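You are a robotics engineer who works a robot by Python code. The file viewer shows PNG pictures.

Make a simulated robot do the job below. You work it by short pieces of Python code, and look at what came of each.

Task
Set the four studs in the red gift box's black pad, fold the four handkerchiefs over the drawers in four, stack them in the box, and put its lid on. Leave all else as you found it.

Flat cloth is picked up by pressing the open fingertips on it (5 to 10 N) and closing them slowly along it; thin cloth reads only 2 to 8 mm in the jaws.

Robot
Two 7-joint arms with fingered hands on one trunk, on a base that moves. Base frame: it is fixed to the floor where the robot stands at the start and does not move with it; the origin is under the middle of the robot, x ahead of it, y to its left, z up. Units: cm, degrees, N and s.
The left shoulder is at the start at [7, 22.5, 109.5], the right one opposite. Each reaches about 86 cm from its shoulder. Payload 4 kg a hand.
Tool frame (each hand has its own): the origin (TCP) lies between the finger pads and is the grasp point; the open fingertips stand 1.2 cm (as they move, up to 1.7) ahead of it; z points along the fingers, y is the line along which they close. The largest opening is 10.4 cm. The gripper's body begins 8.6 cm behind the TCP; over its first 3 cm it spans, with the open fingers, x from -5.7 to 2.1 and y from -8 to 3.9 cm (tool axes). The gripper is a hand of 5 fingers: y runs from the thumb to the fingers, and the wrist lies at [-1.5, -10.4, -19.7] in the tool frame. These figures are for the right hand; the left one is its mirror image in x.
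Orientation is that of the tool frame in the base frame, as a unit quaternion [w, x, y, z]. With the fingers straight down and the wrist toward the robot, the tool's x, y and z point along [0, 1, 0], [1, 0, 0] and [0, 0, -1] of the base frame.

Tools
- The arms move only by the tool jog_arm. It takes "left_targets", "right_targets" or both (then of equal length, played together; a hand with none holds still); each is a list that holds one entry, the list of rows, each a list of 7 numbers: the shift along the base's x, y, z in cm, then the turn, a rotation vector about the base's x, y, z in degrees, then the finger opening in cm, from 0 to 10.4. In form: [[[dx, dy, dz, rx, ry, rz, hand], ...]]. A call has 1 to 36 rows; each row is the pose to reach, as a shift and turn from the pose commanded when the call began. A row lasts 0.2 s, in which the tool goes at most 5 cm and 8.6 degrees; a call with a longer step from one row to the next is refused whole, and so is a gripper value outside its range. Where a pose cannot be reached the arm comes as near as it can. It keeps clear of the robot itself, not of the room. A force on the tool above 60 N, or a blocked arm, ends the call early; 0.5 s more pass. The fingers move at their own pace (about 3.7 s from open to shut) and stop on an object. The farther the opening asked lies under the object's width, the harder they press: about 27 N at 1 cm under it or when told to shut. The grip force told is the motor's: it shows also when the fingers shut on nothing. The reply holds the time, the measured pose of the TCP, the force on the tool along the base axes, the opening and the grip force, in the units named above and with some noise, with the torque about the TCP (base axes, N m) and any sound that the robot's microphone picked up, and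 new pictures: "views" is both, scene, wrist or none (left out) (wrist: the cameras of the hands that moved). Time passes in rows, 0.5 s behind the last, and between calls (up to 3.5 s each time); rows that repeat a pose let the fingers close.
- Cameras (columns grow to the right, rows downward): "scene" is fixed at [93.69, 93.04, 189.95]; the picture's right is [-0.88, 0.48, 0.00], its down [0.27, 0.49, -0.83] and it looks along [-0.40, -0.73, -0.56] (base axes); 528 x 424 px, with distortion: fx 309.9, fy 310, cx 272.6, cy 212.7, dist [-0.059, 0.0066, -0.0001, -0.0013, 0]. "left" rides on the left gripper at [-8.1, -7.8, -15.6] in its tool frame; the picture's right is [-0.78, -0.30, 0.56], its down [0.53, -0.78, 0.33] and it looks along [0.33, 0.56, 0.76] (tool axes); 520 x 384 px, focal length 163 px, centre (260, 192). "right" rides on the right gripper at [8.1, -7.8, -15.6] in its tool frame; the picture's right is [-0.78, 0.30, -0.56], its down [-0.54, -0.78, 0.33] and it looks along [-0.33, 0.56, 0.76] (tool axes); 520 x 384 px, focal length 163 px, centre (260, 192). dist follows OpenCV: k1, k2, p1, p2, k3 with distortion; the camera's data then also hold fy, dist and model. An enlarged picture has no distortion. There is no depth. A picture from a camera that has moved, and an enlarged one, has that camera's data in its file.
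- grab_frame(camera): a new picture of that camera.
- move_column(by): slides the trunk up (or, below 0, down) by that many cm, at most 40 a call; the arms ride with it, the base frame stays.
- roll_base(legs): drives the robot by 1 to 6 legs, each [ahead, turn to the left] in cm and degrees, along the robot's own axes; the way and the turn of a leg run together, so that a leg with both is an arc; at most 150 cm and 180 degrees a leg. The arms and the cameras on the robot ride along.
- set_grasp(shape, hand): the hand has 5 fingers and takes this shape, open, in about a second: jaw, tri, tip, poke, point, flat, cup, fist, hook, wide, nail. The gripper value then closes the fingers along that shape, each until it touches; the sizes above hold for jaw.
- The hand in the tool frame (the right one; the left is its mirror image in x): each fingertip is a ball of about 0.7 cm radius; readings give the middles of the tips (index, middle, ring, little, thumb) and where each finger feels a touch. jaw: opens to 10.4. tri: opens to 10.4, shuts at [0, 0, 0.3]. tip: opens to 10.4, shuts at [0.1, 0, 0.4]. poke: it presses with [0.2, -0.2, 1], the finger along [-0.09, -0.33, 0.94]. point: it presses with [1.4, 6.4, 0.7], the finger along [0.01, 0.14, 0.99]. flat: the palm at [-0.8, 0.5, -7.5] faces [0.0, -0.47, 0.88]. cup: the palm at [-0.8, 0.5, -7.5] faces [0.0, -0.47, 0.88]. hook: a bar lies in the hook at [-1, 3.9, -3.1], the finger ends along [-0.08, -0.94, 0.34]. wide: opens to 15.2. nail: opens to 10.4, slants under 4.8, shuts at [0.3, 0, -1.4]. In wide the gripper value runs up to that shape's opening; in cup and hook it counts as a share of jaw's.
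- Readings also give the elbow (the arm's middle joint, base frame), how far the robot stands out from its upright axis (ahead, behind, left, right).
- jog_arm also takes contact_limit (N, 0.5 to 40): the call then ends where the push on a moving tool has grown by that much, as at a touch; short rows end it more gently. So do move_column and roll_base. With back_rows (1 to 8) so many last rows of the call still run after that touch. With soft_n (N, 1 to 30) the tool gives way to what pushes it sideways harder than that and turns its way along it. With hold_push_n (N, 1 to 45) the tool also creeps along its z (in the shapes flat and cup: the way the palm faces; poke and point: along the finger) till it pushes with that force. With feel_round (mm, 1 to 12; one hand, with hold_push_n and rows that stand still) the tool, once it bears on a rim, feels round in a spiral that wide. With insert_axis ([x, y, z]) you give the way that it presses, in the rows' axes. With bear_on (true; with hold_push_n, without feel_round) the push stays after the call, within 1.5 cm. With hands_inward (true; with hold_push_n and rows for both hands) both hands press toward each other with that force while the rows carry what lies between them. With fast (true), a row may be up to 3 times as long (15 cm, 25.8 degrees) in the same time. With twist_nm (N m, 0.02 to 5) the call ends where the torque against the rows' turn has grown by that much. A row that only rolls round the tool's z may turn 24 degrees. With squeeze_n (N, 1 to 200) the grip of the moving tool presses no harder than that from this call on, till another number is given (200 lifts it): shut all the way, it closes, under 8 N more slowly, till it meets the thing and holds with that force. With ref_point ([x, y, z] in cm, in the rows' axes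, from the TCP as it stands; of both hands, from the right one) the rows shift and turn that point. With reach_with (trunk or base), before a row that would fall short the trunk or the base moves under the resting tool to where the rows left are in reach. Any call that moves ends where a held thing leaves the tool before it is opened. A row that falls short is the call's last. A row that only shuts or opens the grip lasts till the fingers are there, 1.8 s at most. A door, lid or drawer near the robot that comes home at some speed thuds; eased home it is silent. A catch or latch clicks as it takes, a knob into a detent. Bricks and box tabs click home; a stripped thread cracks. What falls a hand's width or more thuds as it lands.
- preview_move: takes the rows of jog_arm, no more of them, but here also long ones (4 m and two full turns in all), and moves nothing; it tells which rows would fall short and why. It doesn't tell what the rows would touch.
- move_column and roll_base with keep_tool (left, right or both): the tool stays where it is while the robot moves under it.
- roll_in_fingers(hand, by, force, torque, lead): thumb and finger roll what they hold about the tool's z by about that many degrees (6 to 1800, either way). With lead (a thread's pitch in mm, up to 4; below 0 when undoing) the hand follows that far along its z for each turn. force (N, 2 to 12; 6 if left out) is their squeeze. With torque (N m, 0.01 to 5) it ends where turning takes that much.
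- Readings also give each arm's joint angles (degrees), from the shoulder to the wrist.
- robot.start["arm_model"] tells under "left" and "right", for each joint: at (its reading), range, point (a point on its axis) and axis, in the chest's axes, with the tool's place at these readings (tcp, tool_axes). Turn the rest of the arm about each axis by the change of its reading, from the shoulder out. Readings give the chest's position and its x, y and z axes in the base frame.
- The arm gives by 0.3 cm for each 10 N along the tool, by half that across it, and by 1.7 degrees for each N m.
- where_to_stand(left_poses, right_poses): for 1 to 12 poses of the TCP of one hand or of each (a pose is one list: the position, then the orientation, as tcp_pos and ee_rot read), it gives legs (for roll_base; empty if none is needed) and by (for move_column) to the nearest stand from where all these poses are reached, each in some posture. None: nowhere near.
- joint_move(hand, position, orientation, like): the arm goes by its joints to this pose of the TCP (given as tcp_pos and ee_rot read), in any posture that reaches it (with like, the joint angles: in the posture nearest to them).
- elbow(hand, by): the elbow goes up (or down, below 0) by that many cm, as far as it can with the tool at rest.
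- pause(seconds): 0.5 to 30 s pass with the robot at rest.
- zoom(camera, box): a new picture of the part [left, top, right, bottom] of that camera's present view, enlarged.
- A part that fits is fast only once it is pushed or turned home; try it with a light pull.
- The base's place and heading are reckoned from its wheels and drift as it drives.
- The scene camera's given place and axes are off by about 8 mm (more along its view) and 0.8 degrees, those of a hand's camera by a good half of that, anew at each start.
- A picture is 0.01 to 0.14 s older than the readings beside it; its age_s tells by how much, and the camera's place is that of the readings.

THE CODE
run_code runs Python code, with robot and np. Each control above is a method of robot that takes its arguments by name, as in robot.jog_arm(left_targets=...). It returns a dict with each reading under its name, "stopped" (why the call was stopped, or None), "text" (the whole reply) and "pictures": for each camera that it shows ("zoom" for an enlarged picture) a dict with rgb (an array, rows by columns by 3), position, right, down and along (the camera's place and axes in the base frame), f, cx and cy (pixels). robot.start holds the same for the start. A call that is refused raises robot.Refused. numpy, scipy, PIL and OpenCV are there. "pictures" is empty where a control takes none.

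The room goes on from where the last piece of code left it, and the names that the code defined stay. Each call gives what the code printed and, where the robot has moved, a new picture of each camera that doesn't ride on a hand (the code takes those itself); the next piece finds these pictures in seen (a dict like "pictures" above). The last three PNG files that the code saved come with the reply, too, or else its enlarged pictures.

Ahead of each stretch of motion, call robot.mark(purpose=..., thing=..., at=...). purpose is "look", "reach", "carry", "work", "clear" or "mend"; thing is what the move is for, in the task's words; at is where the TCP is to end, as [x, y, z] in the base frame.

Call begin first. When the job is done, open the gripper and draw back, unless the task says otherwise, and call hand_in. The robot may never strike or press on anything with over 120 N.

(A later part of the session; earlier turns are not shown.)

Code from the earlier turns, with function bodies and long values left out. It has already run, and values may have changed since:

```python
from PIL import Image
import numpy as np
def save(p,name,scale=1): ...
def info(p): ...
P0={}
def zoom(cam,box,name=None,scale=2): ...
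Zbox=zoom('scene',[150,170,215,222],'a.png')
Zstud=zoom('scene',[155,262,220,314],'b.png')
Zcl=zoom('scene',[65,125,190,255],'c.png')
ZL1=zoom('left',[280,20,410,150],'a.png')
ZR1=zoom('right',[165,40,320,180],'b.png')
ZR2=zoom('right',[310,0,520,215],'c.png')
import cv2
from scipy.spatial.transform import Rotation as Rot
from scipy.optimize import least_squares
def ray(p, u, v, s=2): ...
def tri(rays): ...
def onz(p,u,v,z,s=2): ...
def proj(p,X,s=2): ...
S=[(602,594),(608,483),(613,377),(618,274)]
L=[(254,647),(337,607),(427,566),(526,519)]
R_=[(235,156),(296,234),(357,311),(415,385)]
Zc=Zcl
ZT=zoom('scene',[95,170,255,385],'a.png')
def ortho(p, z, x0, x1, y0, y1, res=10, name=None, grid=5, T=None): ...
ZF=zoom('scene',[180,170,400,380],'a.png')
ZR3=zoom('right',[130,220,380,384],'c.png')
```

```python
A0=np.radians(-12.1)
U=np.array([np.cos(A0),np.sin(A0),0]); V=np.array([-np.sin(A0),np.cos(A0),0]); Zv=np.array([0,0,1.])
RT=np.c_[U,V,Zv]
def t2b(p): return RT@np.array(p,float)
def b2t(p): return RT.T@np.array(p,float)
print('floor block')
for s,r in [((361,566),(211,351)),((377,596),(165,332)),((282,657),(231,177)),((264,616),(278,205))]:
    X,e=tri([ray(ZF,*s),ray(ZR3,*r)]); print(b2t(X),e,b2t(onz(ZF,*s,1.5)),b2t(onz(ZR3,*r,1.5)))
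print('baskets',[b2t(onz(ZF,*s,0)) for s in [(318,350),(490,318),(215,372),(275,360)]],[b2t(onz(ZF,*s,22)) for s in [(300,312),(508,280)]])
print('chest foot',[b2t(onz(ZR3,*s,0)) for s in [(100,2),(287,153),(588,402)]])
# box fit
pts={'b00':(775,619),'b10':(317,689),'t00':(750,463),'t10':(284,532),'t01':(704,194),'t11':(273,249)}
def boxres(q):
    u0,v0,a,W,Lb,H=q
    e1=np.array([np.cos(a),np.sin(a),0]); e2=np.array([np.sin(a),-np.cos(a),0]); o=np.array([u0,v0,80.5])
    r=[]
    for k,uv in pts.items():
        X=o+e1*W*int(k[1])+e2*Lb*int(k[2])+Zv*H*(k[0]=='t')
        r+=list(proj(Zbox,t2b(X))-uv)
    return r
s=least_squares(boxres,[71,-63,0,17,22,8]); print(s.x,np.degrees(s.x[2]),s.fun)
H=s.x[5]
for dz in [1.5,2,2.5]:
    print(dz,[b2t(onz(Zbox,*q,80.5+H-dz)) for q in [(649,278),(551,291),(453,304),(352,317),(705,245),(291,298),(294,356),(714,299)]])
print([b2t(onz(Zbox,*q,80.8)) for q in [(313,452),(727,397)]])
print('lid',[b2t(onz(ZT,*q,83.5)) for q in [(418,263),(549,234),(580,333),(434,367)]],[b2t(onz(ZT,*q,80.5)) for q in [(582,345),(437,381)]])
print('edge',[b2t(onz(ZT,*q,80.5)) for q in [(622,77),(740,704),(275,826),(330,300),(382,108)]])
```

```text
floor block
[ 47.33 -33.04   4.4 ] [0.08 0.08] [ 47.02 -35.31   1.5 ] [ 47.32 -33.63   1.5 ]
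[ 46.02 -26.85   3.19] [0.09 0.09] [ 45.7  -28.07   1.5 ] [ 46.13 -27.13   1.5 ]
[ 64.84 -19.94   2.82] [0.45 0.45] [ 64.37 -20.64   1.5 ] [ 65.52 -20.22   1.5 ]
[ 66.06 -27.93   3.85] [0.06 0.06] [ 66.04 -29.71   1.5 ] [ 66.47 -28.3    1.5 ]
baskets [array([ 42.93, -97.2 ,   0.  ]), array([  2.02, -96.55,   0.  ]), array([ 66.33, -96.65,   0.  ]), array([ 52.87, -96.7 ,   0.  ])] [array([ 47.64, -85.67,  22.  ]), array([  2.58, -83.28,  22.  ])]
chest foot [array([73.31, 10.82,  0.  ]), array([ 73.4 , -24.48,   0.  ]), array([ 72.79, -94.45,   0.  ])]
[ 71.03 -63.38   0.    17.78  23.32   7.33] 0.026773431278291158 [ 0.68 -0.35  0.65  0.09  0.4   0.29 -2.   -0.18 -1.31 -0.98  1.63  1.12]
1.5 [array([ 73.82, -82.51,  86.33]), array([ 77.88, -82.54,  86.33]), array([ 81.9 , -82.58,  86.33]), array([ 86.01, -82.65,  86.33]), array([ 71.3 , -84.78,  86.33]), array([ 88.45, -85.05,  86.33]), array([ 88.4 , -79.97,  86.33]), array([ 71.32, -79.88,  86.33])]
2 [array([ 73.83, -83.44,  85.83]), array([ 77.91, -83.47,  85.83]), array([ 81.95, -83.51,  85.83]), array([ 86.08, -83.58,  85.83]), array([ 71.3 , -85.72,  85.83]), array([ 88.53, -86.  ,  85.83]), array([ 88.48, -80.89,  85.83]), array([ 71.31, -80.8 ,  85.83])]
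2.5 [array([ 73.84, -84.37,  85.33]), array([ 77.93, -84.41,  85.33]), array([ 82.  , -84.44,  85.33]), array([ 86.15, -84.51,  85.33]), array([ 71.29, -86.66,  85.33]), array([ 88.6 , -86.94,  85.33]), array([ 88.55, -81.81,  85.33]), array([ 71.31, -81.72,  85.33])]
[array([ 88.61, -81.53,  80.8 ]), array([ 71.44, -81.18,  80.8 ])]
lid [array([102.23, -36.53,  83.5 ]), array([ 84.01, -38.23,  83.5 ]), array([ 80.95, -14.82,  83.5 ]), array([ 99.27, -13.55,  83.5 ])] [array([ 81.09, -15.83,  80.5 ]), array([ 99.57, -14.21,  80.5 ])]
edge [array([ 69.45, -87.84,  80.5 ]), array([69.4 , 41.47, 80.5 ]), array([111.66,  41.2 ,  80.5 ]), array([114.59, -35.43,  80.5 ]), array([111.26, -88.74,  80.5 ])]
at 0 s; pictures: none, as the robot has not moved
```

```python
AM=robot.start['arm_model']
def rv(a,t):
    K=np.array([[0,-a[2],a[1]],[a[2],0,-a[0]],[-a[1],a[0],0]]); return np.eye(3)+np.sin(t)*K+(1-np.cos(t))*K@K
def fk(h,q,full=False):
    m=AM[h]; R=np.eye(3); t=np.zeros(3); pts=[];ax=[]
    for i in range(7):
        a=np.array(m['axis'][i]); a/=np.linalg.norm(a); p=np.array(m['point'][i])
        pts.append(R@p+t); ax.append(R@a)
        Ri=rv(a,np.radians(q[i]-m['at'][i])); t=t+R@(p-Ri@p); R=R@Ri
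    P=R@np.array(m['tcp'])+t; Rt=R@np.array(m['tool_axes']).T
    return (P,Rt,np.array(pts),np.array(ax)) if full else (P,Rt)
def ik(h,P,R,q0,it=60):
    m=AM[h]; lo,hi=np.array(m['range']).T; q=np.array(q0,float); mid=(lo+hi)/2
    for k in range(it):
        p,r,pts,ax=fk(h,q,True)
        e=np.r_[P-p,20*Rot.from_matrix(R@r.T).as_rotvec()]
        J=np.r_[np.cross(ax,p-pts).T,20*ax.T]
        Ji=J.T@np.linalg.inv(J@J.T+4*np.eye(6))
        g=-((q-mid)/(hi-lo)*2)**5*0.1
        dq=Ji@e+(np.eye(7)-Ji@J)@g*(k<it-10)
        dq*=min(1,0.3/np.abs(dq).max())
        q=np.clip(q+np.degrees(dq),lo+2,hi-2)
    p,r=fk(h,q)
    return q,np.linalg.norm(P-p)+20*np.linalg.norm(Rot.from_matrix(R@r.T).as_rotvec())
def Rz(d): return Rot.from_euler('z',d,degrees=True).as_matrix()
def Ry(d): return Rot.from_euler('y',d,degrees=True).as_matrix()
def Rx(d): return Rot.from_euler('x',d,degrees=True).as_matrix()
RD=np.array([[0,1,0],[1,0,0],[0,0,-1.]])
def ori(yaw=0,pitch=0,roll=0):
    # in table frame; yaw about z; pitch>0 tips the fingers forward (along tool y); roll>0 tips fingers to the left
    return Rz(yaw)@Ry(-pitch)@Rx(roll)@RD
def ikT(h,stand,Pt,Rt,q0=None,zc=109.5):
    Rb=Rz(stand[2]); o=np.array([stand[0],stand[1],zc])
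    return ik(h,Rb.T@(np.array(Pt,float)-o),Rb.T@Rt,AM[h]['at'] if q0 is None else q0)
print([b2t([81.23,-3.55,83.26]),b2t([77.33,-14.92,83.2])])
blk=np.array([[47.3,-33.5],[46,-26.9],[64.8,-20],[66.3,-28]])
def dblk(p):
    p=np.array(p[:2],float); d=[]
    for i in range(4):
        a,b=blk[i],blk[(i+1)%4]; t=np.clip((p-a)@(b-a)/((b-a)@(b-a)),0,1); d.append(np.linalg.norm(a+t*(b-a)-p))
    return min(d)
for h,stands in [('left',[(18,-44,-40),(20,-48,-50),(17,-42,-50),(21,-49,-35)]),('right',[(16,-25,40),(17,-18,30),(18,-15,25),(17,-20,45)])]:
  for st in stands:
    print(h,st,round(dblk(st),1))
    for P,y in [((80.2,13.5,83),50),((78.8,1.6,83),45),((86.1,-84.3,86),-45),((73.8,-84.3,86),-50)]:
        q,e=ikT(h,st,P,ori(y)); print('   ',q.round(),round(e,2))
```

```text
[array([80.17, 13.56, 83.26]), array([78.74,  1.62, 83.2 ])]
left (18, -44, -40) 31.1
    [  75.  124. -101.   80.   68.  -46.   63.] 0.0
    [ 66. 126. -95. 104.  56. -51.  84.] 0.0
    [ 80.  12. -72.  41.  57. -59.  26.] 0.0
    [ 78.  19. -77.  73.  51. -68.  46.] 0.0
left (20, -48, -50) 30.9
    [  91.  139. -103.   69.   70.  -48.   41.] 0.0
    [  68.  142. -106.   98.   63.  -39.   73.] 0.0
    [ 76.  41. -73.  75.  54. -66.  41.] 0.0
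    [ 76.  42. -77.  97.  49. -73.  57.] 0.0
left (17, -42, -50) 31.5
    [  83.  135. -104.   78.   67.  -48.   58.] 0.0
    [  68.  137. -102.  103.   58.  -47.   83.] 0.0
    [ 79.  27. -71.  51.  56. -61.  30.] 0.0
    [ 77.  32. -76.  79.  51. -69.  49.] 0.0
left (21, -49, -35) 30.5
    [  75.  121. -100.   76.   72.  -43.   55.] 0.0
    [ 66. 125. -95. 102.  58. -47.  78.] 0.0
    [ 79.  17. -75.  59.  55. -63.  34.] 0.0
    [ 78.  20. -80.  85.  50. -71.  52.] 0.0
right (16, -25, 40) 30.1
    [  84.   21.  -93.   59. -113.   52. -144.] 0.0
    [  79.   43.  -85.   89. -125.   60. -131.] 0.0
    [  48.  110.  -87.   57.  -82.   37. -139.] 0.0
    [  44.  129.  -98.   85.  -93.   26. -116.] 0.0
right (17, -18, 30) 30.3
    [  85.   18.  -94.   65. -113.   51. -144.] 0.0
    [  80.   39.  -87.   92. -124.   59. -134.] 0.0
    [  40.   94.  -61.   38.  -87.   45. -155.] 0.0
    [  44.  118.  -87.   73.  -87.   31. -131.] 0.0
right (18, -15, 25) 30.4
    [  85.   15.  -95.   67. -113.   51. -144.] 0.0
    [  81.   36.  -89.   93. -123.   58. -135.] 0.0
    [  57.   82.  -54.   25. -104.   52. -165.] 0.0
    [  41.  113.  -80.   68.  -85.   34. -136.] 0.0
right (17, -20, 45) 29.8
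    [  81.   40.  -87.   80. -121.   57. -136.] 0.0
    [  67.   59.  -72.  104. -129.   65. -131.] 0.0
    [  80.  112. -104.   39.  -81.   43. -160.] 0.0
    [  64.  134. -107.   72.  -84.   31. -140.] 0.0
at 0 s; pictures: none, as the robot has not moved
```

```python
from scipy.interpolate import PchipInterpolator, CubicSpline
from scipy.spatial.transform import Slerp
ST={'r':robot.start}
def upd(r):
    if 'left_tcp_pos' in r or 'right_tcp_pos' in r:
        d=dict(ST['r']); d.update(r); ST['r']=d
    return r
def q2R(q): return Rot.from_quat([q[1],q[2],q[3],q[0]]).as_matrix()
def pose(h):
    r=ST['r']; return b2t(r[h+'_tcp_pos']), RT.T@q2R(r[h+'_ee_rot'])
def ypr(R):
    e=Rot.from_matrix(R@RD.T).as_euler('ZYX',degrees=True); return np.array([e[0],-e[1],e[2]])
def stand():
    x,y,a=ST['r']['robot x, y, heading']; p=b2t([x,y,0]); return np.array([p[0],p[1],a+12.1])
def show(*hs):
    r=ST['r']
    print('t',r['clock'],'stopped',r.get('stopped'),'stand',stand(),'chest z',r['chest position'][2])
    for h in hs:
        P,R=pose(h); print(' ',h,P,'ypr',ypr(R).round(1),'w',r[h+'_width'],'grip',r[h+'_finger_force'],'F',b2t(r[h+'_ft_force']),'q',r[h+'_joint angles'])
robot.mark(purpose='reach',thing='studs',at=list(t2b([78.7,1.6,92])))
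r=upd(robot.roll_base(legs=[[0,-69.0],[28.6,0],[0,92.0]])); print(r['text'])
r=upd(robot.set_grasp(shape='tip',hand='right')); print(r['text'])
show('left','right')
```

```text
clock: 8.9
left_tcp_pos: [55.8, -0.79, 102.96]
left_ee_rot: [0.0, 0.563, 0.827, 0.0]
left_ft_force: [1.2, -0.4, -2.7]
left_ft_torque: [-0.03, 0.01, 0.05]
left_width: 10.36
left_finger_force: 0.0
left_shape: jaw
left_fingertips: [[-0.59, 5.76, 0.22], [1.05, 5.93, 0.37], [2.83, 6.07, 0.0], [4.3, 5.68, -1.86], [-0.04, -5.89, 0.15]]
left_joint angles: [92.5, 29.2, -68.5, 110.6, 62.8, -102.5, 72.6]
left_elbow: [30.3, 21.5, 111.5]
right_tcp_pos: [65.56, -33.66, 97.78]
right_ee_rot: [0.0, 0.563, 0.827, 0.0]
right_ft_force: [-0.4, -0.4, -0.1]
right_ft_torque: [0.09, -0.01, -0.16]
right_width: 10.36
right_finger_force: 0.2
right_shape: jaw
right_fingertips: [[0.56, 5.84, 0.34], [-1.06, 5.93, 0.42], [-2.83, 5.9, -0.01], [-4.3, 5.72, -1.95], [0.07, -5.93, 0.15]]
right_joint angles: [56.6, 57.7, -32.4, 124.5, -120.3, 99.7, -133.6]
right_elbow: [49.8, -64.1, 100.7]
trunk travel left (down, up): [-59.0, 35.0]
robot x, y, heading: [9.7, -26.5, 21.4]
stands out: [60.0, 27.0, 44.0, 58.0]
chest position: [9.77, -26.4, 109.49]
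chest axes: [[0.9303, 0.3669, -0.0001], [-0.3669, 0.9303, 0.0005], [0.0003, -0.0004, 1.0]]
clock: 9.8
left_tcp_pos: [55.81, -0.81, 102.96]
left_ee_rot: [0.0, 0.563, 0.827, 0.0]
left_ft_force: [0.8, -0.6, -2.9]
left_ft_torque: [-0.02, -0.07, 0.08]
left_width: 10.36
left_finger_force: 0.0
left_shape: jaw
left_fingertips: [[-0.59, 5.76, 0.22], [1.05, 5.93, 0.37], [2.83, 6.07, 0.0], [4.3, 5.68, -1.86], [-0.04, -5.89, 0.15]]
left_joint angles: [92.6, 29.2, -68.5, 110.6, 62.8, -102.5, 72.6]
left_elbow: [30.3, 21.5, 111.6]
right_tcp_pos: [65.54, -33.69, 97.79]
right_ee_rot: [0.0, 0.563, 0.827, 0.0]
right_ft_force: [-0.4, -1.3, 0.0]
right_ft_torque: [0.22, -0.02, -0.09]
right_width: 9.77
right_finger_force: 0.0
right_shape: tip
right_fingertips: [[0.0, 5.76, 0.18], [-0.99, -0.37, -4.28], [-2.55, -0.83, -4.96], [-3.66, -0.96, -5.56], [0.07, -5.93, 0.15]]
right_joint angles: [56.6, 57.7, -32.4, 124.5, -120.3, 99.7, -133.5]
right_elbow: [49.8, -64.1, 100.7]
trunk travel left (down, up): [-59.0, 35.0]
robot x, y, heading: [9.7, -26.5, 21.4]
stands out: [60.0, 27.0, 44.0, 58.0]
chest position: [9.75, -26.37, 109.49]
chest axes: [[0.9307, 0.3659, -0.0001], [-0.3659, 0.9307, 0.0001], [0.0002, -0.0001, 1.0]]
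t 9.8 stopped None stand [ 15.04 -23.88  33.5 ] chest z 109.49
  left [ 54.74  10.91 102.96] ypr [33.6 -0.   0. ] w 10.36 grip 0.0 F [ 0.91 -0.42 -2.9 ] q [92.6, 29.2, -68.5, 110.6, 62.8, -102.5, 72.6]
  right [ 71.15 -19.2   97.79] ypr [33.6 -0.   0. ] w 9.77 grip 0.0 F [-0.12 -1.35  0.  ] q [56.6, 57.7, -32.4, 124.5, -120.3, 99.7, -133.5]
at 10 s; pictures: scene
```

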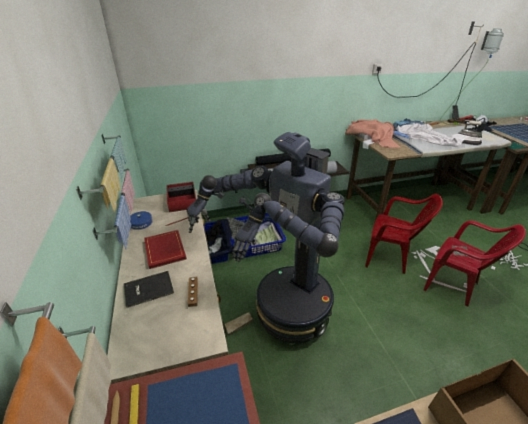

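```python
def grab(cam,name=None,scale=2):
    r=robot.grab_frame(camera=cam); p=r['pictures'][cam]
    if name: save(p,name,scale)
    return p
P1={'left':grab('left','l.png'),'right':grab('right','r.png')}
print(info(P1['right']))
def zoomat(cam,Pt,half,name=None,scale=2,base=None):
    b=grab(cam) if base is None else base
    u,v=proj(b,t2b(Pt),1); H,W=b['rgb'].shape[:2]
    hx=half; hy=half*H/W
    u=np.clip(u,hx,W-hx); v=np.clip(v,hy,H-hy)
    return zoom(cam,[int(round(u-hx)),int(round(v-hy)),int(round(u+hx)),int(round(v+hy))],name,scale)
z=zoomat('scene',pose('right')[0]+[0,0,6],35,'a.png')
```

```text
{'position': array([ 55.36, -28.93, 113.34]), 'right': array([ 0.56, -0.61,  0.56]), 'down': array([-0.53, -0.78, -0.33]), 'along': array([ 0.64, -0.11, -0.76]), 'f': 163.1, 'cx': 260.0, 'cy': 192.0, 'age_s': 0.02}
at 13 s; pictures: l.png, r.png, a.png
```

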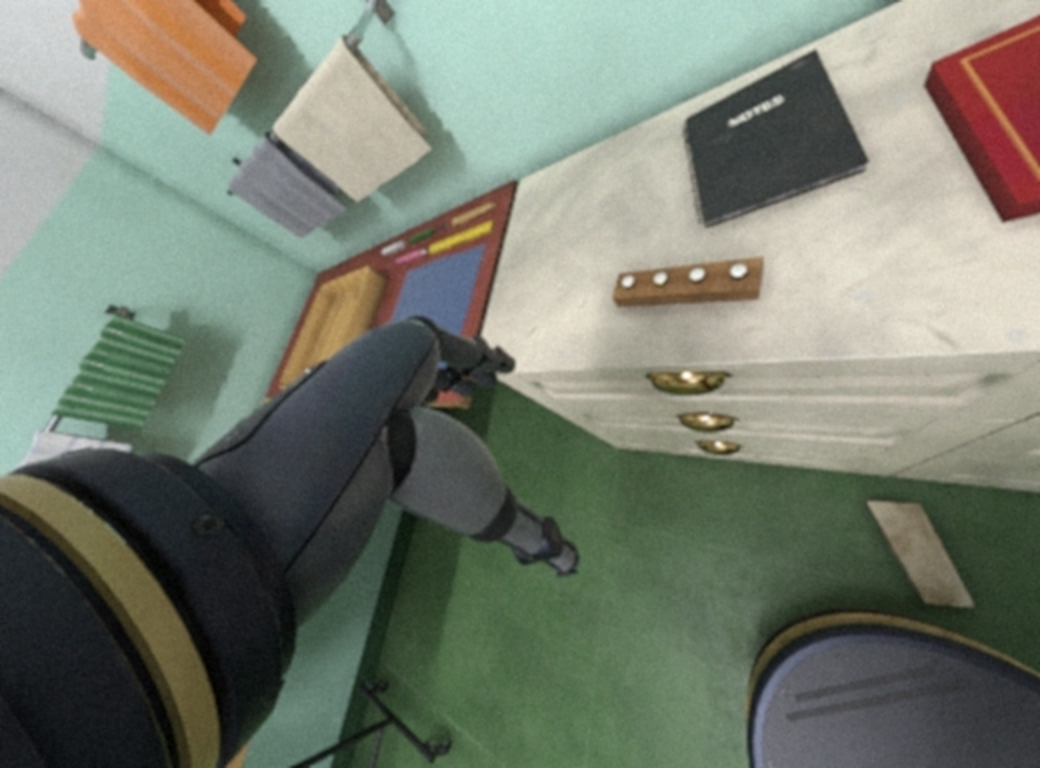

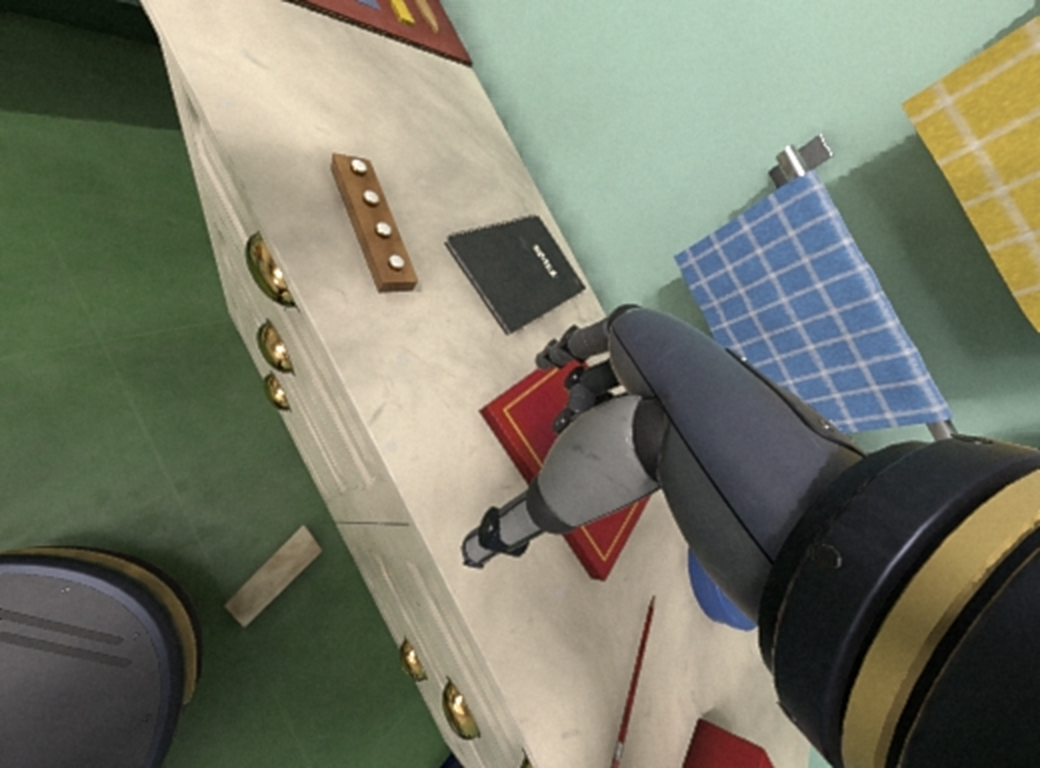

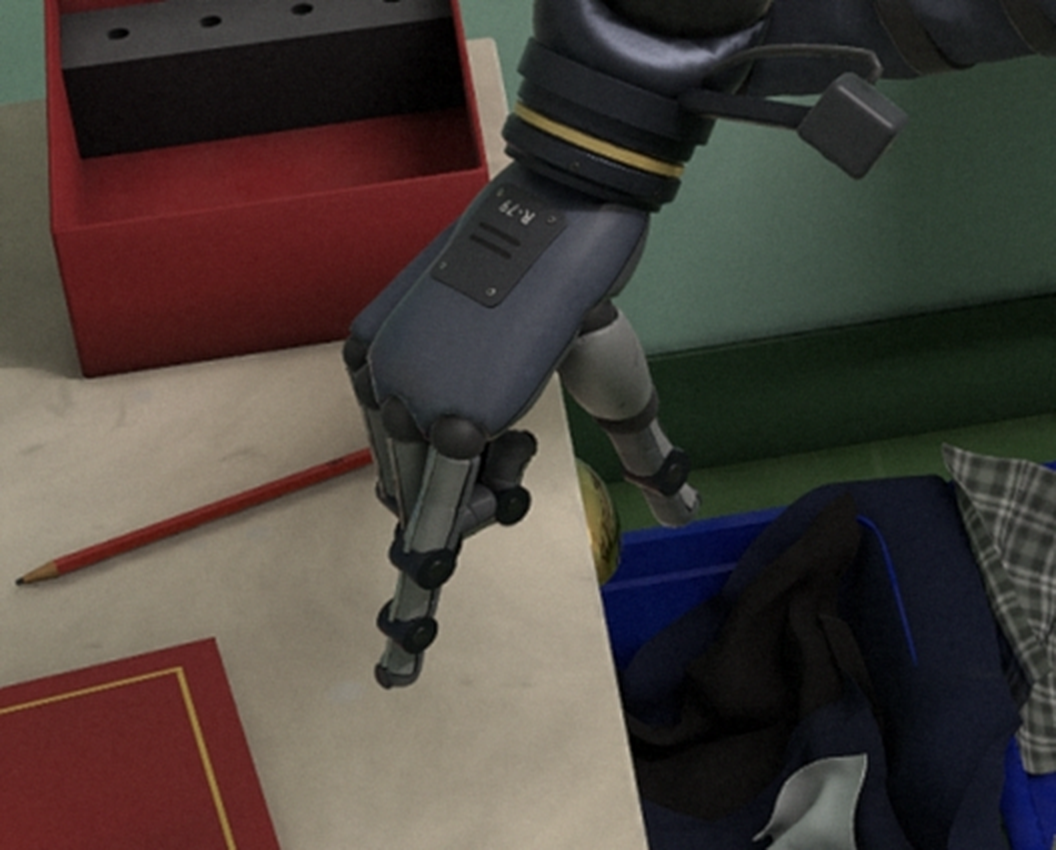

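```python
from scipy import ndimage as ndi
def blobs(p,kind='white',minA=15):
    im=p['rgb'].astype(float)
    if kind=='white':
        g=im[...,2]; thr=0.5*(np.percentile(g,99.8)+70); m=(g>thr)&(im[...,0]-im[...,2]<30)
    lab,n=ndi.label(m); out=[]
    for i in range(1,n+1):
        mm=ndi.binary_fill_holes(lab==i); a=mm.sum()
        if a<minA: continue
        ys,xs=np.nonzero(mm); c=np.cov(xs,ys); ar=4*np.pi*np.sqrt(max(np.linalg.det(c),1e-9))
        out.append((xs.mean()+.5,ys.mean()+.5,a,a/ar))
    return out
def near_white(p,uv,rad,lo=60):
    im=p['rgb'].astype(float); g=cv2.GaussianBlur(im[...,2],(0,0),0.8); H,W=g.shape
    Y,X=np.mgrid[:H,:W]; win=(X+.5-uv[0])**2+(Y+.5-uv[1])**2<rad**2
    top=np.percentile(g[win],90); m=(g>0.5*(top+lo))&win
    lab,n=ndi.label(m); k=1+np.argmax(ndi.sum(m,lab,range(1,n+1))); mm=ndi.binary_fill_holes(lab==k)
    ys,xs=np.nonzero(mm); return np.array([xs.mean()+.5,ys.mean()+.5]),mm.sum()
OBS=[]  # (cam, epoch, name, picture-info, uv(1x), sigma px)
def addobs(cam,ep,name,p,uv,sig=1.0): OBS.append((cam,ep,name,info(p),np.array(uv,float),sig))
for i,(s,l,r) in enumerate(zip(S,L,R_)):
    for cam,p,uv,rad in [('scene',Zstud,s,16),('left',ZL1,l,10),('right',ZR1,r,10)]:
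        c,a=near_white(p,np.array(uv)/2,rad); addobs(cam,0,'s%d'%i,p,c,0.5); print(cam,c*2,uv,a)
ZL2=zoom('left',[295,105,395,175],'l.png'); ZR4=zoom('right',[130,70,240,150],'r.png')
for cam,p,b,uvs in [('left',ZL2,P1['left'],[(628,282),(660,278),(697,274),(738,270)]),('right',ZR4,P1['right'],[(359,165),(371,197),(384,229),(397,262)])]:
    for i,uv in enumerate(uvs):
        o,d=ray(b,*uv); g=proj(p,o+30*d,1); c,a=near_white(p,g,19); addobs(cam,1,'s%d'%i,p,c,0.5); print(cam,c*2,g*2,a)
```

```text
scene [602.65 593.81] (602, 594) 347
left [253.1  646.04] (254, 647) 125
right [236.4  155.03] (235, 156) 139
scene [608.8  482.32] (608, 483) 325
left [336.13 607.  ] (337, 607) 140
right [298.69 233.46] (296, 234) 136
scene [614.05 376.16] (613, 377) 296
left [426.48 564.89] (427, 566) 161
right [358.79 309.83] (357, 311) 132
scene [619.22 274.63] (618, 274) 282
left [526.52 518.06] (526, 519) 190
right [417.61 384.18] (415, 385) 124
left [197.28 390.45] [197.66 394.2 ] 491
left [365.33 373.41] [364.09 373.41] 576
left [555.76 354.71] [556.53 352.61] 694
left [771.81 333.31] [769.76 331.81] 823
right [468.84 125.27] [467.81 124.04] 525
right [526.9 272.9] [524.54 275.32] 548
right [586.73 423.57] [585.99 426.6 ] 566
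right [647.21 578.22] [647.45 582.6 ] 590
at 15 s; pictures: l.png, r.png
```

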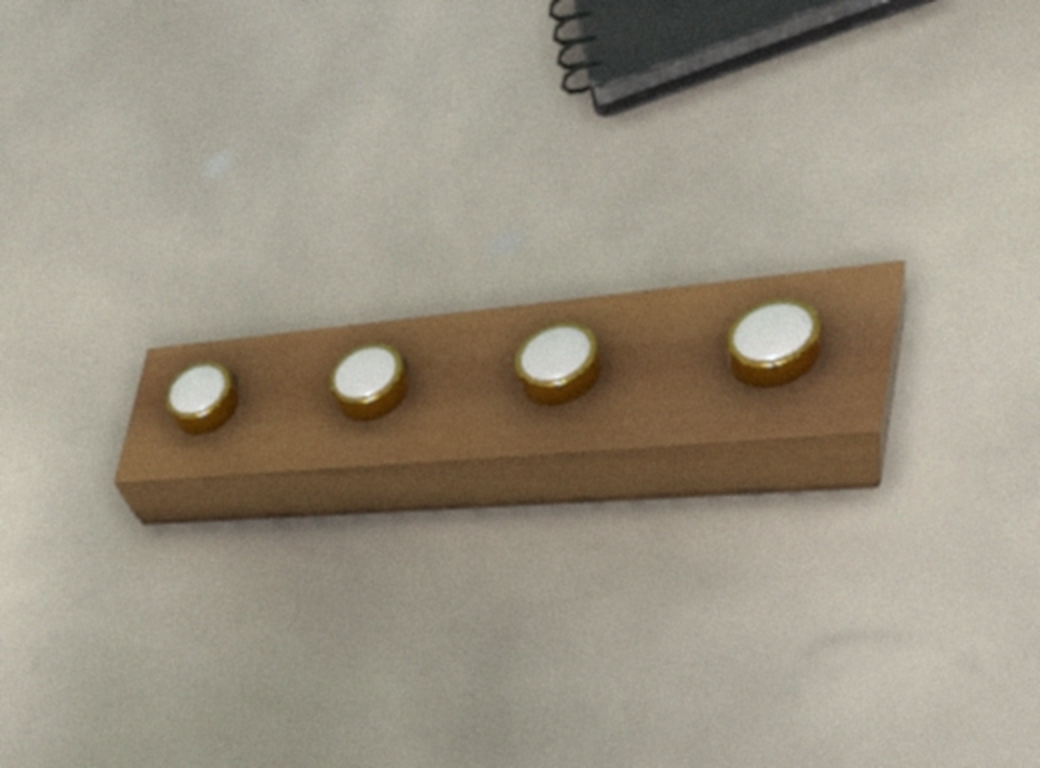

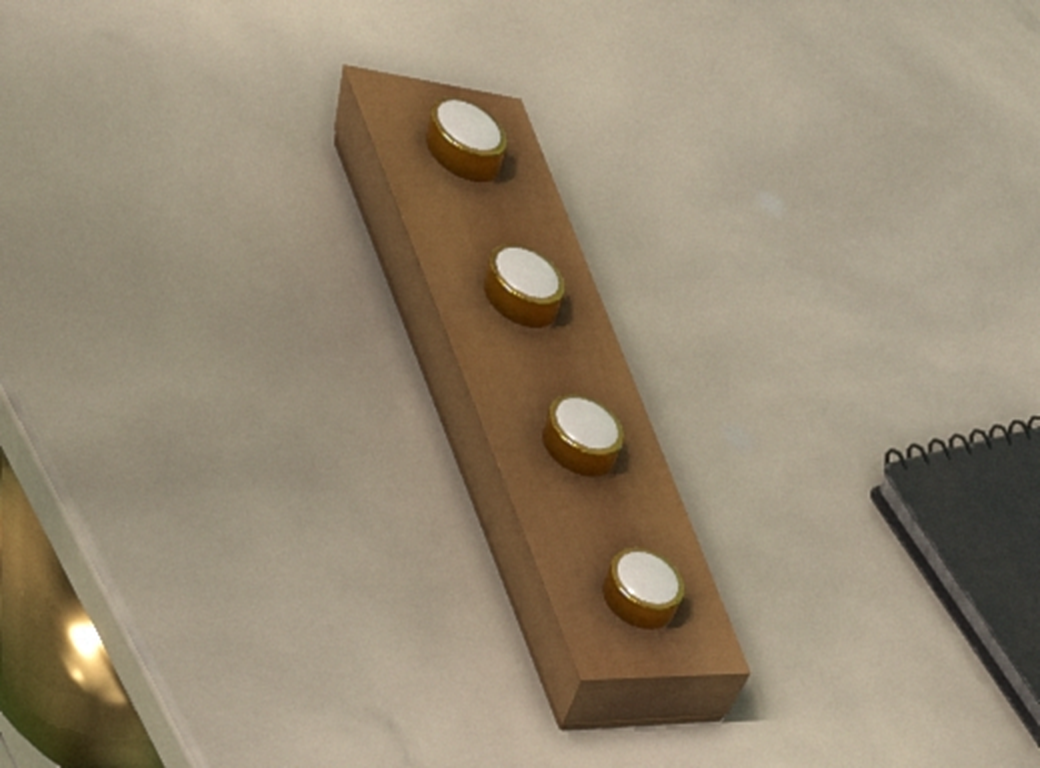

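```python
CAL={c:np.zeros(6) for c in ['scene','left','right']}
EP={0:np.zeros(3),1:np.zeros(3)}; EPbase={0:np.zeros(3),1:np.array([9.7,-26.5,0])}; EPprior={1:(1.5,1.5,1.5)}
PTS={}; CUR=[1]
def epT(e,par=None):
    par=EP[e] if par is None else par
    R=Rz(par[2]); c=EPbase[e]; return R, c-R@c+np.array([par[0],par[1],0])
def corr(p,cam,e=None,cal=None,par=None):
    # corrected camera; in world frame if e is given, else in the reckoned frame of its own epoch
    c=CAL[cam] if cal is None else cal
    R=np.c_[p['right'],p['down'],p['along']]; uu,_,vv=np.linalg.svd(R); R=uu@vv
    pos=np.array(p['position'])+R@c[:3]; R=R@Rot.from_rotvec(np.radians(c[3:])).as_matrix()
    if e is not None and cam!='scene':
        Re,te=epT(e,par); R=Re@R; pos=Re@pos+te
    q=dict(p); q.update(position=pos,right=R[:,0],down=R[:,1],along=R[:,2]); return q
def w2r(X,e=None):  # world (base axes) -> reckoned table frame
    Re,te=epT(CUR[0] if e is None else e); return b2t(Re.T@(np.array(X)-te))
def r2w(P,e=None):
    Re,te=epT(CUR[0] if e is None else e); return Re@t2b(P)+te
EXTRA=[]
def BA(verbose=True):
    names=sorted({o[2] for o in OBS}); eps=[e for e in EP if e]
    for n in names:
        if n not in PTS: PTS[n]=tri([ray(corr(o[3],o[0],o[1]),*o[4],1) for o in OBS if o[2]==n])[0]
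    x0=np.r_[CAL['scene'],CAL['left'],CAL['right'],np.concatenate([EP[e] for e in eps]),np.concatenate([PTS[n] for n in names])]
    def un(x):
        cal={'scene':x[:6],'left':x[6:12],'right':x[12:18]}; ep={0:np.zeros(3)}
        for i,e in enumerate(eps): ep[e]=x[18+3*i:21+3*i]
        k=18+3*len(eps); return cal,ep,{n:x[k+3*i:k+3*i+3] for i,n in enumerate(names)}
    def f(x):
        cal,ep,pt=un(x); r=[]; cache={}
        for cam,e,n,p,uv,sig in OBS:
            key=(cam,e,p['f'],p['cx'],p['cy'],tuple(p['position']))
            if key not in cache: cache[key]=corr(p,cam,e,cal[cam],ep[e])
            q=cache[key]; dist=np.linalg.norm(pt[n]-q['position'])
            s=np.hypot(sig,0 if cam=='scene' else p['f']*np.hypot(0.05/dist,0.001))
            r+=list((proj(q,pt[n],1)-uv)/s)
        r+=list(cal['scene']/[.7,.7,1.2,.7,.7,.7])+list(cal['left']/.4)+list(cal['right']/.4)
        for e in eps: r+=list(ep[e]/np.array(EPprior[e]))
        for g in EXTRA: r+=list(g(cal,ep,pt))
        return np.array(r)
    s=least_squares(f,x0,loss='soft_l1',f_scale=2); cal,ep,pt=un(s.x); CAL.update(cal); EP.update(ep); PTS.update(pt)
    cov=np.linalg.pinv(s.jac.T@s.jac); sd=un(np.sqrt(np.diag(cov)))
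    if verbose:
        print('rms',np.sqrt(np.mean(s.fun[:2*len(OBS)]**2)).round(2))
        for c in CAL: print(c,CAL[c],sd[0][c])
        for e in eps: print('ep',e,EP[e],sd[1][e])
        for n in names: print(n,w2r(PTS[n]),sd[2][n])
    return s
EXTRA.append(lambda cal,ep,pt:[(pt['s%d'%i][2]-pt['s0'][2])/0.02 for i in (1,2,3)])
_=BA()

CMD={}
def cmd(h):
    return CMD.get(h) or (*pose(h),ST['r'][h+'_width'])
def curve(h,wps,m=400):
    # smooth path through waypoints (P,R,w); returns dense samples and cost (rows at full speed)
    P0_,R0,w0=cmd(h); Ps=[P0_];Rs=[R0];ws=[w0]
    for w in wps:
        Ps.append(Ps[-1] if w[0] is None else np.array(w[0],float)); Rs.append(Rs[-1] if w[1] is None else w[1]); ws.append(ws[-1] if w[2] is None else w[2])
    d=[max(np.linalg.norm(Ps[i+1]-Ps[i])/5,np.degrees(Rot.from_matrix(Rs[i+1]@Rs[i].T).magnitude())/8.6,1e-2) for i in range(len(wps))]
    return np.array(Ps),Rs,np.array(ws,float),np.array(d)
def plan(W,speed=0.8,n=None,hold=0,ease=True):
    C={h:curve(h,w) for h,w in W.items()}
    d=np.max([c[3] for c in C.values()],axis=0); t=np.r_[0,np.cumsum(d**0.8)]
    s=np.linspace(0,t[-1],500); D={}
    for h,(Ps,Rs,ws,_) in C.items():
        Pd=PchipInterpolator(t,Ps)(s); Rd=Slerp(t,Rot.from_matrix(np.array(Rs)))(s); D[h]=(Pd,Rd,np.interp(s,t,ws))
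    c=np.max([np.maximum(np.linalg.norm(np.diff(Pd,axis=0),axis=1)/5,np.degrees((Rd[1:]*Rd[:-1].inv()).magnitude())/8.6) for Pd,Rd,_ in D.values()],axis=0)+1e-6
    c=np.r_[0,np.cumsum(c)]
    if n is None: n=max(1,int(np.ceil(c[-1]/speed+(2 if ease else 0))))
    k=np.arange(n)+.5; vel=np.minimum(1,np.minimum(k,n-k)/2.0) if ease else np.ones(n)
    si=np.interp(np.cumsum(vel)/vel.sum()*c[-1],c,s); out={}
    for h,(Ps,Rs,ws,_) in C.items():
        si=np.clip(si,0,t[-1])
        out[h]=[(p,r,w) for p,r,w in zip(PchipInterpolator(t,Ps)(si),Slerp(t,Rot.from_matrix(np.array(Rs)))(si).as_matrix(),np.interp(si,t,ws))]
        out[h]+= [out[h][-1]]*hold
    return out
def rows_of(h,seq):
    P0_,R0,_=cmd(h)
    return [[*map(float,t2b(p-P0_)),*map(float,t2b(np.degrees(Rot.from_matrix(r@R0.T).as_rotvec()))),float(np.clip(w,0,15.2))] for p,r,w in seq]
def run(seqs,preview=False,**kw):
    if preview:
        a={h+'_targets':[rows_of(h,s)[:: max(1,(len(s)+35)//36)]] for h,s in seqs.items()}
        return robot.preview_move(**a)['text']
    n=len(next(iter(seqs.values())))
    for i in range(0,n,36):
        a={h+'_targets':[rows_of(h,s[i:i+36])] for h,s in seqs.items()}
        r=upd(robot.jog_arm(**a,**kw))
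        for h,s in seqs.items():
            P,R=pose(h); last=s[i:i+36][-1]
            if r['stopped'] or any(k in kw for k in('hold_push_n','soft_n')) or np.linalg.norm(P-last[0])>1.0: CMD[h]=(P,R,last[2])
            else: CMD[h]=last
        if r['stopped']: break
    return r
def go(left=None,right=None,speed=0.8,n=None,hold=0,ease=True,preview=False,**kw):
    W={h:w for h,w in (('left',left),('right',right)) if w is not None}
    return run(plan(W,speed,n,hold,ease),preview,**kw)
def mark(purpose,thing,Pt): robot.mark(purpose=purpose,thing=thing,at=[round(float(x),1) for x in t2b(Pt)])
for i in (0,3):
    s=w2r(PTS['s%d'%i]); print(go(right=[(s+[0,0,8],ori(30),3.4),(s,None,None)],preview=True))
```

```text
rms 0.14
scene [-0.11 -0.15  0.38  0.07  0.21  0.36] [0.64 0.67 1.19 0.26 0.28 0.56]
left [-0.41 -0.04 -0.1   0.22 -0.31 -0.05] [0.37 0.32 0.33 0.33 0.37 0.32]
right [-0.08  0.28  0.25 -0.29 -0.08 -0.48] [0.33 0.36 0.34 0.33 0.35 0.33]
ep 1 [ 0.17 -0.34  0.16] [0.21 0.57 0.43]
s0 [79.7  13.53 83.57] [0.51 0.37 0.52]
s1 [79.2   9.56 83.57] [0.5  0.37 0.52]
s2 [78.71  5.6  83.57] [0.5  0.38 0.52]
s3 [78.21  1.64 83.57] [0.49 0.39 0.52]
every row is in reach
right fingertips at the last pose, as now bent (base frame): [[86.3, -1.6, 83.4], [80.6, -4.4, 88.3], [80.8, -6.0, 89.1], [81.1, -7.1, 89.8], [75.0, -5.3, 83.4]]
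every row is in reach
right fingertips at the last pose, as now bent (base frame): [[82.3, -12.9, 83.4], [76.7, -15.7, 88.3], [76.9, -17.3, 89.1], [77.2, -18.4, 89.8], [71.1, -16.6, 83.4]]
at 17 s; pictures: scene
```

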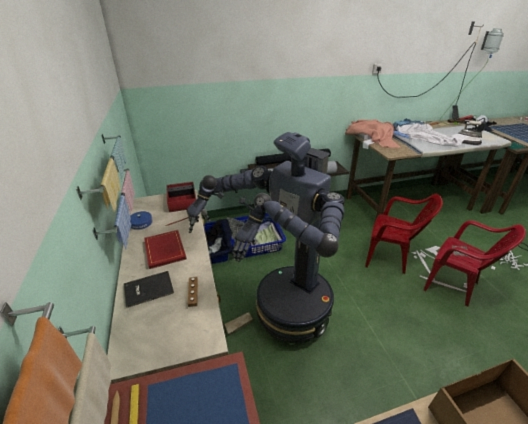

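```python
s=w2r(PTS['s3']); YS=20
mark('reach','stud',s)
r=go(right=[(s+[-1,-4,7.5],ori(YS+2),5.5),(s+[0,0,4.5],ori(YS),3.6)],speed=0.5,hold=1); show('right'); print(r['right_fingertips'])
def predict(p,cam,Xw,s=1): return proj(corr(p,cam,CUR[0]),Xw,s)
def zoomw(cam,Xw,half,name=None,scale=2):
    b=grab(cam); u,v=predict(b,cam,Xw); H,W=b['rgb'].shape[:2]
    hx=half; hy=half*H/W; u=np.clip(u,hx,W-hx); v=np.clip(v,hy,H-hy)
    return zoom(cam,[int(round(u-hx)),int(round(v-hy)),int(round(u+hx)),int(round(v+hy))],name,scale)
def obs_studs(p,cam,idx):
    for i in idx:
        X=PTS['s%d'%i]; g=predict(p,cam,X); q=corr(p,cam,CUR[0]); rad=1.05*p['f']/((X-q['position'])@q['along'])
        if not(rad<g[0]<p['rgb'].shape[1]-rad and rad<g[1]<p['rgb'].shape[0]-rad): continue
        c,a=near_white(p,g,rad); c,a=near_white(p,c,rad); addobs(cam,CUR[0],'s%d'%i,p,c,0.5); print(i,c*2,g*2,a,rad)
Za=zoomw('right',(PTS['s1']+PTS['s2'])/2,90,'a.png')
grab('right','r.png'); Zb=zoomw('left',PTS['s2'],50,'l.png')
```

```text
t 20.5 stopped None stand [ 15.04 -23.88  33.5 ] chest z 109.5
  right [78.22  1.7  88.04] ypr [19.8 -0.2  0. ] w 3.55 grip 0.1 F [-0.71 -0.97  0.9 ] q [68.1, 24.3, -59.0, 84.1, -145.9, 90.0, -121.0]
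[[0.14, 2.35, 0.41], [-0.9, -0.49, -4.74], [-2.48, -0.72, -5.48], [-3.59, -0.91, -6.17], [-0.05, -2.63, 0.32]]
at 20 s; pictures: scene, a.png, r.png, l.png
```

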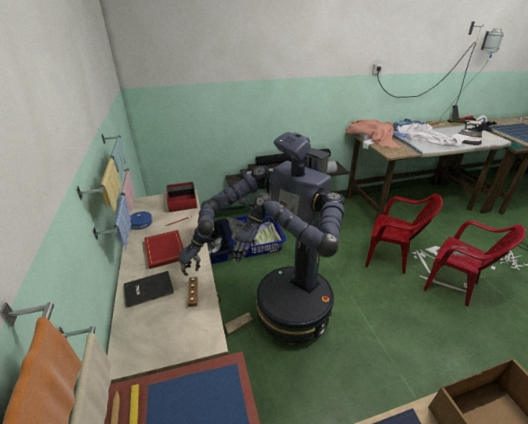

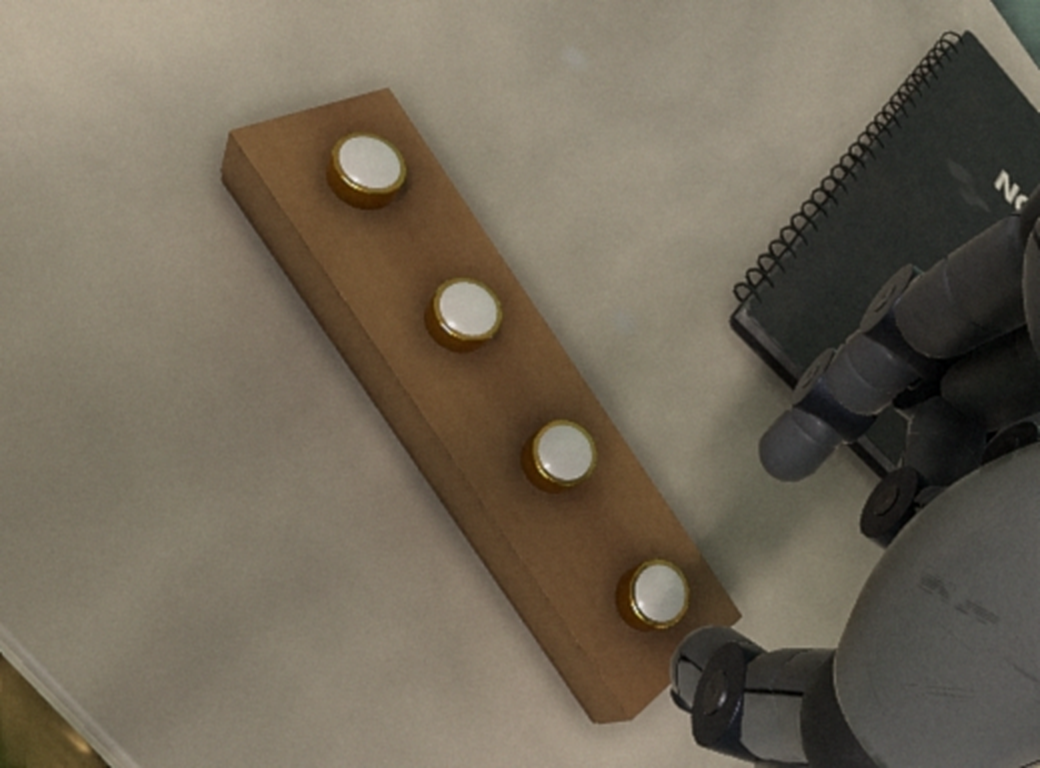

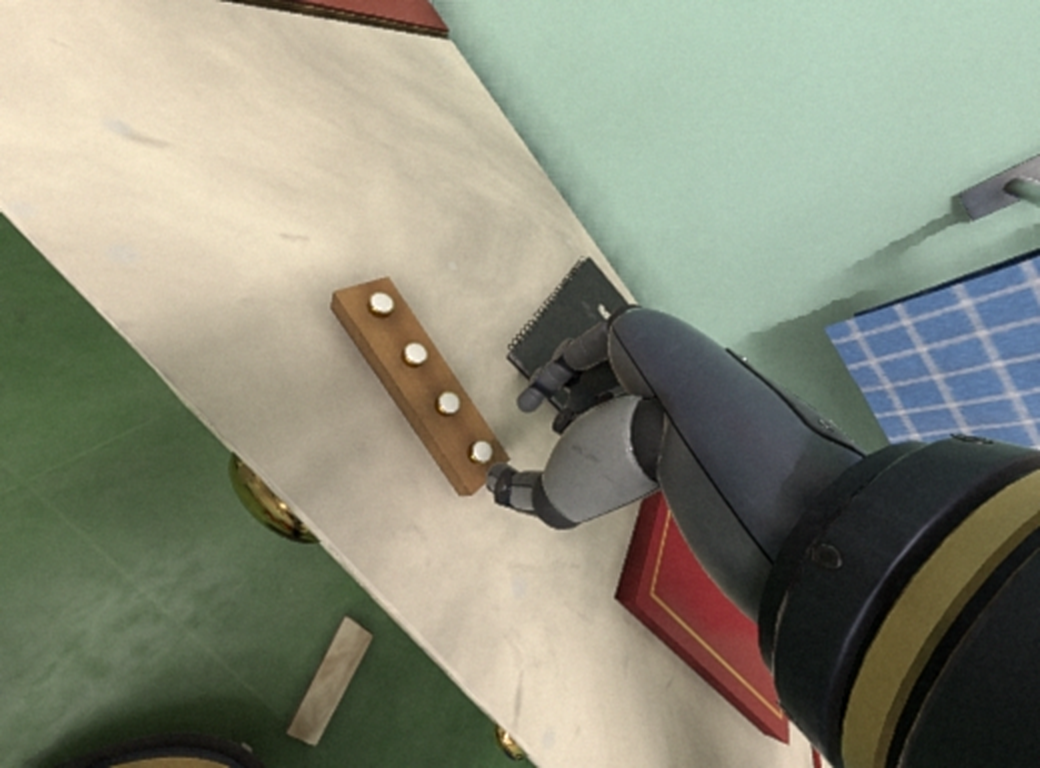

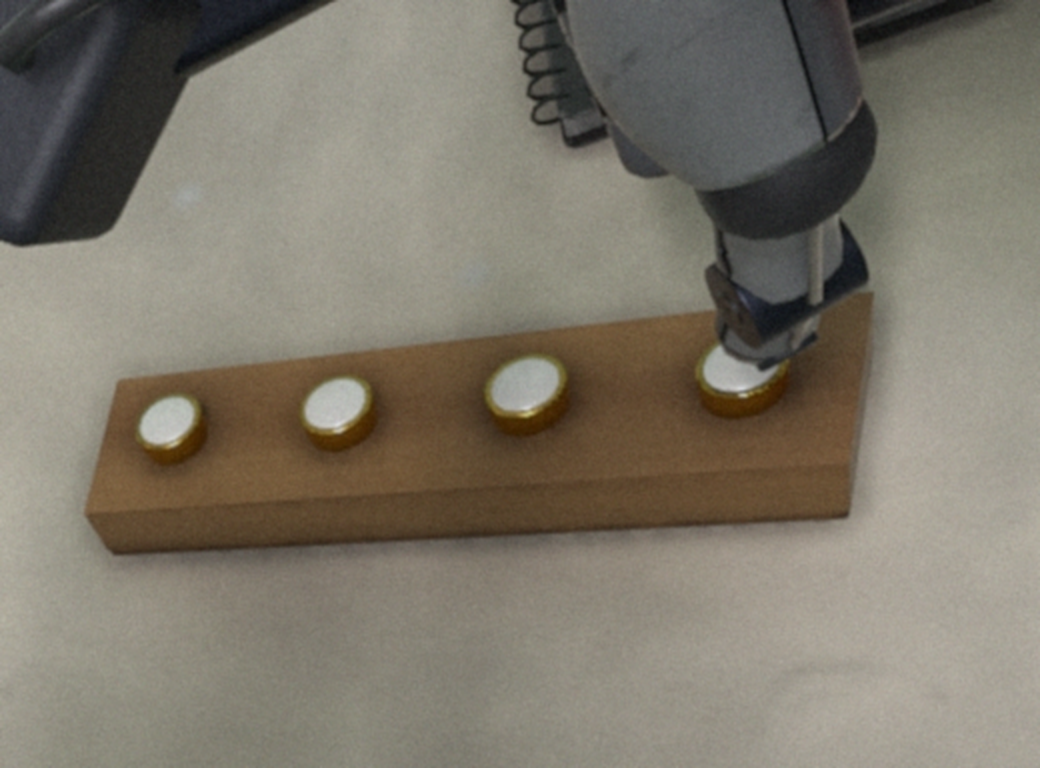

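```python
obs_studs(Za,'right',[0,1,2,3])
for n,s_,l,r,l2,r2,a in [('b0',(680,661),(234,698),(164,135),(117,483),(344,65),(231,131)),('b1',(529,681),(218,646),(238,129),(149,350),(522,98),(389,88)),('b2',(557,253),(570,477),(466,422),(905,261),(750,673),(741,615)),('b3',(693,237),(595,540),(410,443),(880,431),(580,678),None),('b4',(688,712),(243,726),(156,177),(143,523),(334,143),(220,178)),('b5',None,(598,575),(394,471),(880,486),(562,728),(595,724))]:
    for cam,e,p,uv in [('scene',0,Zstud,s_),('left',0,ZL1,l),('right',0,ZR1,r),('left',1,ZL2,l2),('right',1,ZR4,r2),('right',1,Za,a)]:
        if uv: addobs(cam,e,n,p,np.array(uv)/2,1.0)
def tipobs(p,h,k,uv,sig=1.5):
    rr=ST['r']; X=np.array(rr[h+'_tcp_pos'])+q2R(rr[h+'_ee_rot'])@np.array(rr[h+'_fingertips'][k]); pi=info(p)
    print('tip pred',proj(corr(pi,h),X,2),proj(pi,X,2),uv)
    EXTRA.append(lambda cal,ep,pt:(proj(corr(pi,h,None,cal[h]),X,1)-np.array(uv)/2)/sig)
tipobs(Za,'right',0,(792,447))
EXTRA.append(lambda cal,ep,pt:[(pt['b%d'%i][2]-pt['b0'][2])/0.02 for i in (1,2,3)]+[(pt['b4'][2]-pt['b5'][2])/.02]+list((pt['b4']-pt['b0'])[:2]/.02)+list((pt['b5']-pt['b3'])[:2]/.02))
_=BA()
```

```text
0 [369.48 162.86] [372.48 163.94] 592 23.05639629019422
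1 [467.83 309.37] [471.81 311.26] 590 22.843427716534308
2 [564.94 452.88] [569.37 455.35] 552 22.628290902520135
3 [658.83 593.41] [665.06 596.94] 524 22.421117964593854
tip pred [787.57 463.11] [783.14 479.63] (792, 447)
rms 0.47
scene [-0.2   0.01  0.29  0.08  0.27  0.14] [0.62 0.62 0.68 0.23 0.24 0.4 ]
left [-0.27  0.24 -0.14  0.1  -0.27 -0.05] [0.29 0.23 0.25 0.24 0.29 0.26]
right [-0.14  0.6   0.28 -0.33 -0.15 -0.71] [0.1  0.09 0.28 0.16 0.2  0.17]
ep 1 [ 0.18 -0.16  0.07] [0.11 0.31 0.25]
b0 [77.83 15.65 82.32] [0.14 0.16 0.21]
b1 [81.77 15.19 82.32] [0.14 0.16 0.21]
b2 [79.84 -0.71 82.32] [0.13 0.15 0.21]
b3 [75.91 -0.22 82.32] [0.13 0.14 0.21]
b4 [77.83 15.65 80.24] [0.14 0.16 0.21]
b5 [75.92 -0.22 80.24] [0.13 0.15 0.21]
s0 [79.55 13.46 83.12] [0.13 0.16 0.21]
s1 [79.06  9.47 83.12] [0.13 0.15 0.21]
s2 [78.58  5.49 83.12] [0.13 0.15 0.21]
s3 [78.1   1.51 83.12] [0.13 0.14 0.21]
at 20 s; pictures: none, as the robot has not moved
```

```python
OFF=np.array([0.07,-0.08,0])
def stud_tcp(i,yaw,z): 
    s=w2r(PTS['s%d'%i]); P=s-ori(yaw)@OFF; P[2]=z; return P
P=stud_tcp(3,YS,84.0)
mark('reach','stud',stud_tcp(3,YS,83.4))
r=go(right=[(P+[0,0,1.5],None,2.8),(P,None,2.7)],n=5,hold=1); show('right')
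r=go(right=[(stud_tcp(3,YS,83.0),None,None)],n=6,ease=False,contact_limit=5); show('right'); print(r['text'])
Za=zoomw('right',PTS['s3'],45,'a.png'); Zb=zoomw('left',PTS['s3'],30,'l.png'); zoomw('scene',PTS['s3'],20,'b.png');
```

```text
t 22.1 stopped None stand [ 15.04 -23.88  33.5 ] chest z 109.5
  right [78.26  1.51 84.03] ypr [19.8 -0.2  0. ] w 2.55 grip 0.0 F [-0.68 -0.15  1.6 ] q [64.8, 25.0, -61.1, 83.6, -147.9, 85.9, -119.4]
t 24.1 stopped stopped in row 6 (right hand): the force on the tool changed by as much as was asked; the commanded pose now lies on the row's line, as far along as the tool got stand [ 15.04 -23.88  33.5 ] chest z 109.5
  right [78.25  1.48 83.44] ypr [19.8 -0.   0. ] w 2.7 grip 0.0 F [-1.06 -1.25  1.  ] q [64.4, 25.1, -61.5, 83.4, -148.2, 85.2, -119.0]
clock: 24.1
left_tcp_pos: [55.78, -0.79, 102.96]
left_ee_rot: [0.0, 0.563, 0.827, 0.0]
left_ft_force: [0.3, -1.3, -3.0]
left_ft_torque: [0.04, -0.18, 0.13]
left_width: 10.36
left_finger_force: 0.1
left_shape: jaw
left_fingertips: [[-0.59, 5.76, 0.22], [1.05, 5.93, 0.37], [2.83, 6.07, 0.0], [4.3, 5.68, -1.86], [-0.04, -5.89, 0.15]]
left_joint angles: [92.5, 29.2, -68.5, 110.6, 62.8, -102.5, 72.6]
left_elbow: [30.3, 21.5, 111.5]
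right_tcp_pos: [76.82, -14.96, 83.44]
right_ee_rot: [0.0, 0.658, 0.753, 0.0]
right_ft_force: [-1.3, -1.0, 1.0]
right_ft_torque: [0.18, -0.25, -0.03]
right_width: 2.7
right_finger_force: 0.0
right_shape: tip
right_fingertips: [[-0.05, 2.04, 0.4], [-0.9, -0.49, -4.74], [-2.48, -0.72, -5.48], [-3.59, -0.91, -6.17], [-0.02, -2.28, 0.26]]
right_touch: [[0.2, 2.22, 1.23], -, -, -, -]
right_joint angles: [64.4, 25.1, -61.5, 83.4, -148.2, 85.2, -119.0]
right_elbow: [55.1, -46.0, 97.1]
right joints allow a turn about the tool's z of: [90.0, -40.0]
trunk travel left (down, up): [-59.0, 35.0]
robot x, y, heading: [9.7, -26.5, 21.4]
stands out: [71.0, 27.0, 44.0, 43.0]
chest position: [9.73, -26.36, 109.5]
chest axes: [[0.9306, 0.366, 0.0001], [-0.366, 0.9306, 0.0], [-0.0001, 0.0, 1.0]]
stopped in row 6 (right hand): the force on the tool changed by as much as was asked; the commanded pose now lies on the row's line, as far along as the tool got
at 24 s; pictures: scene, a.png, l.png, b.png
```

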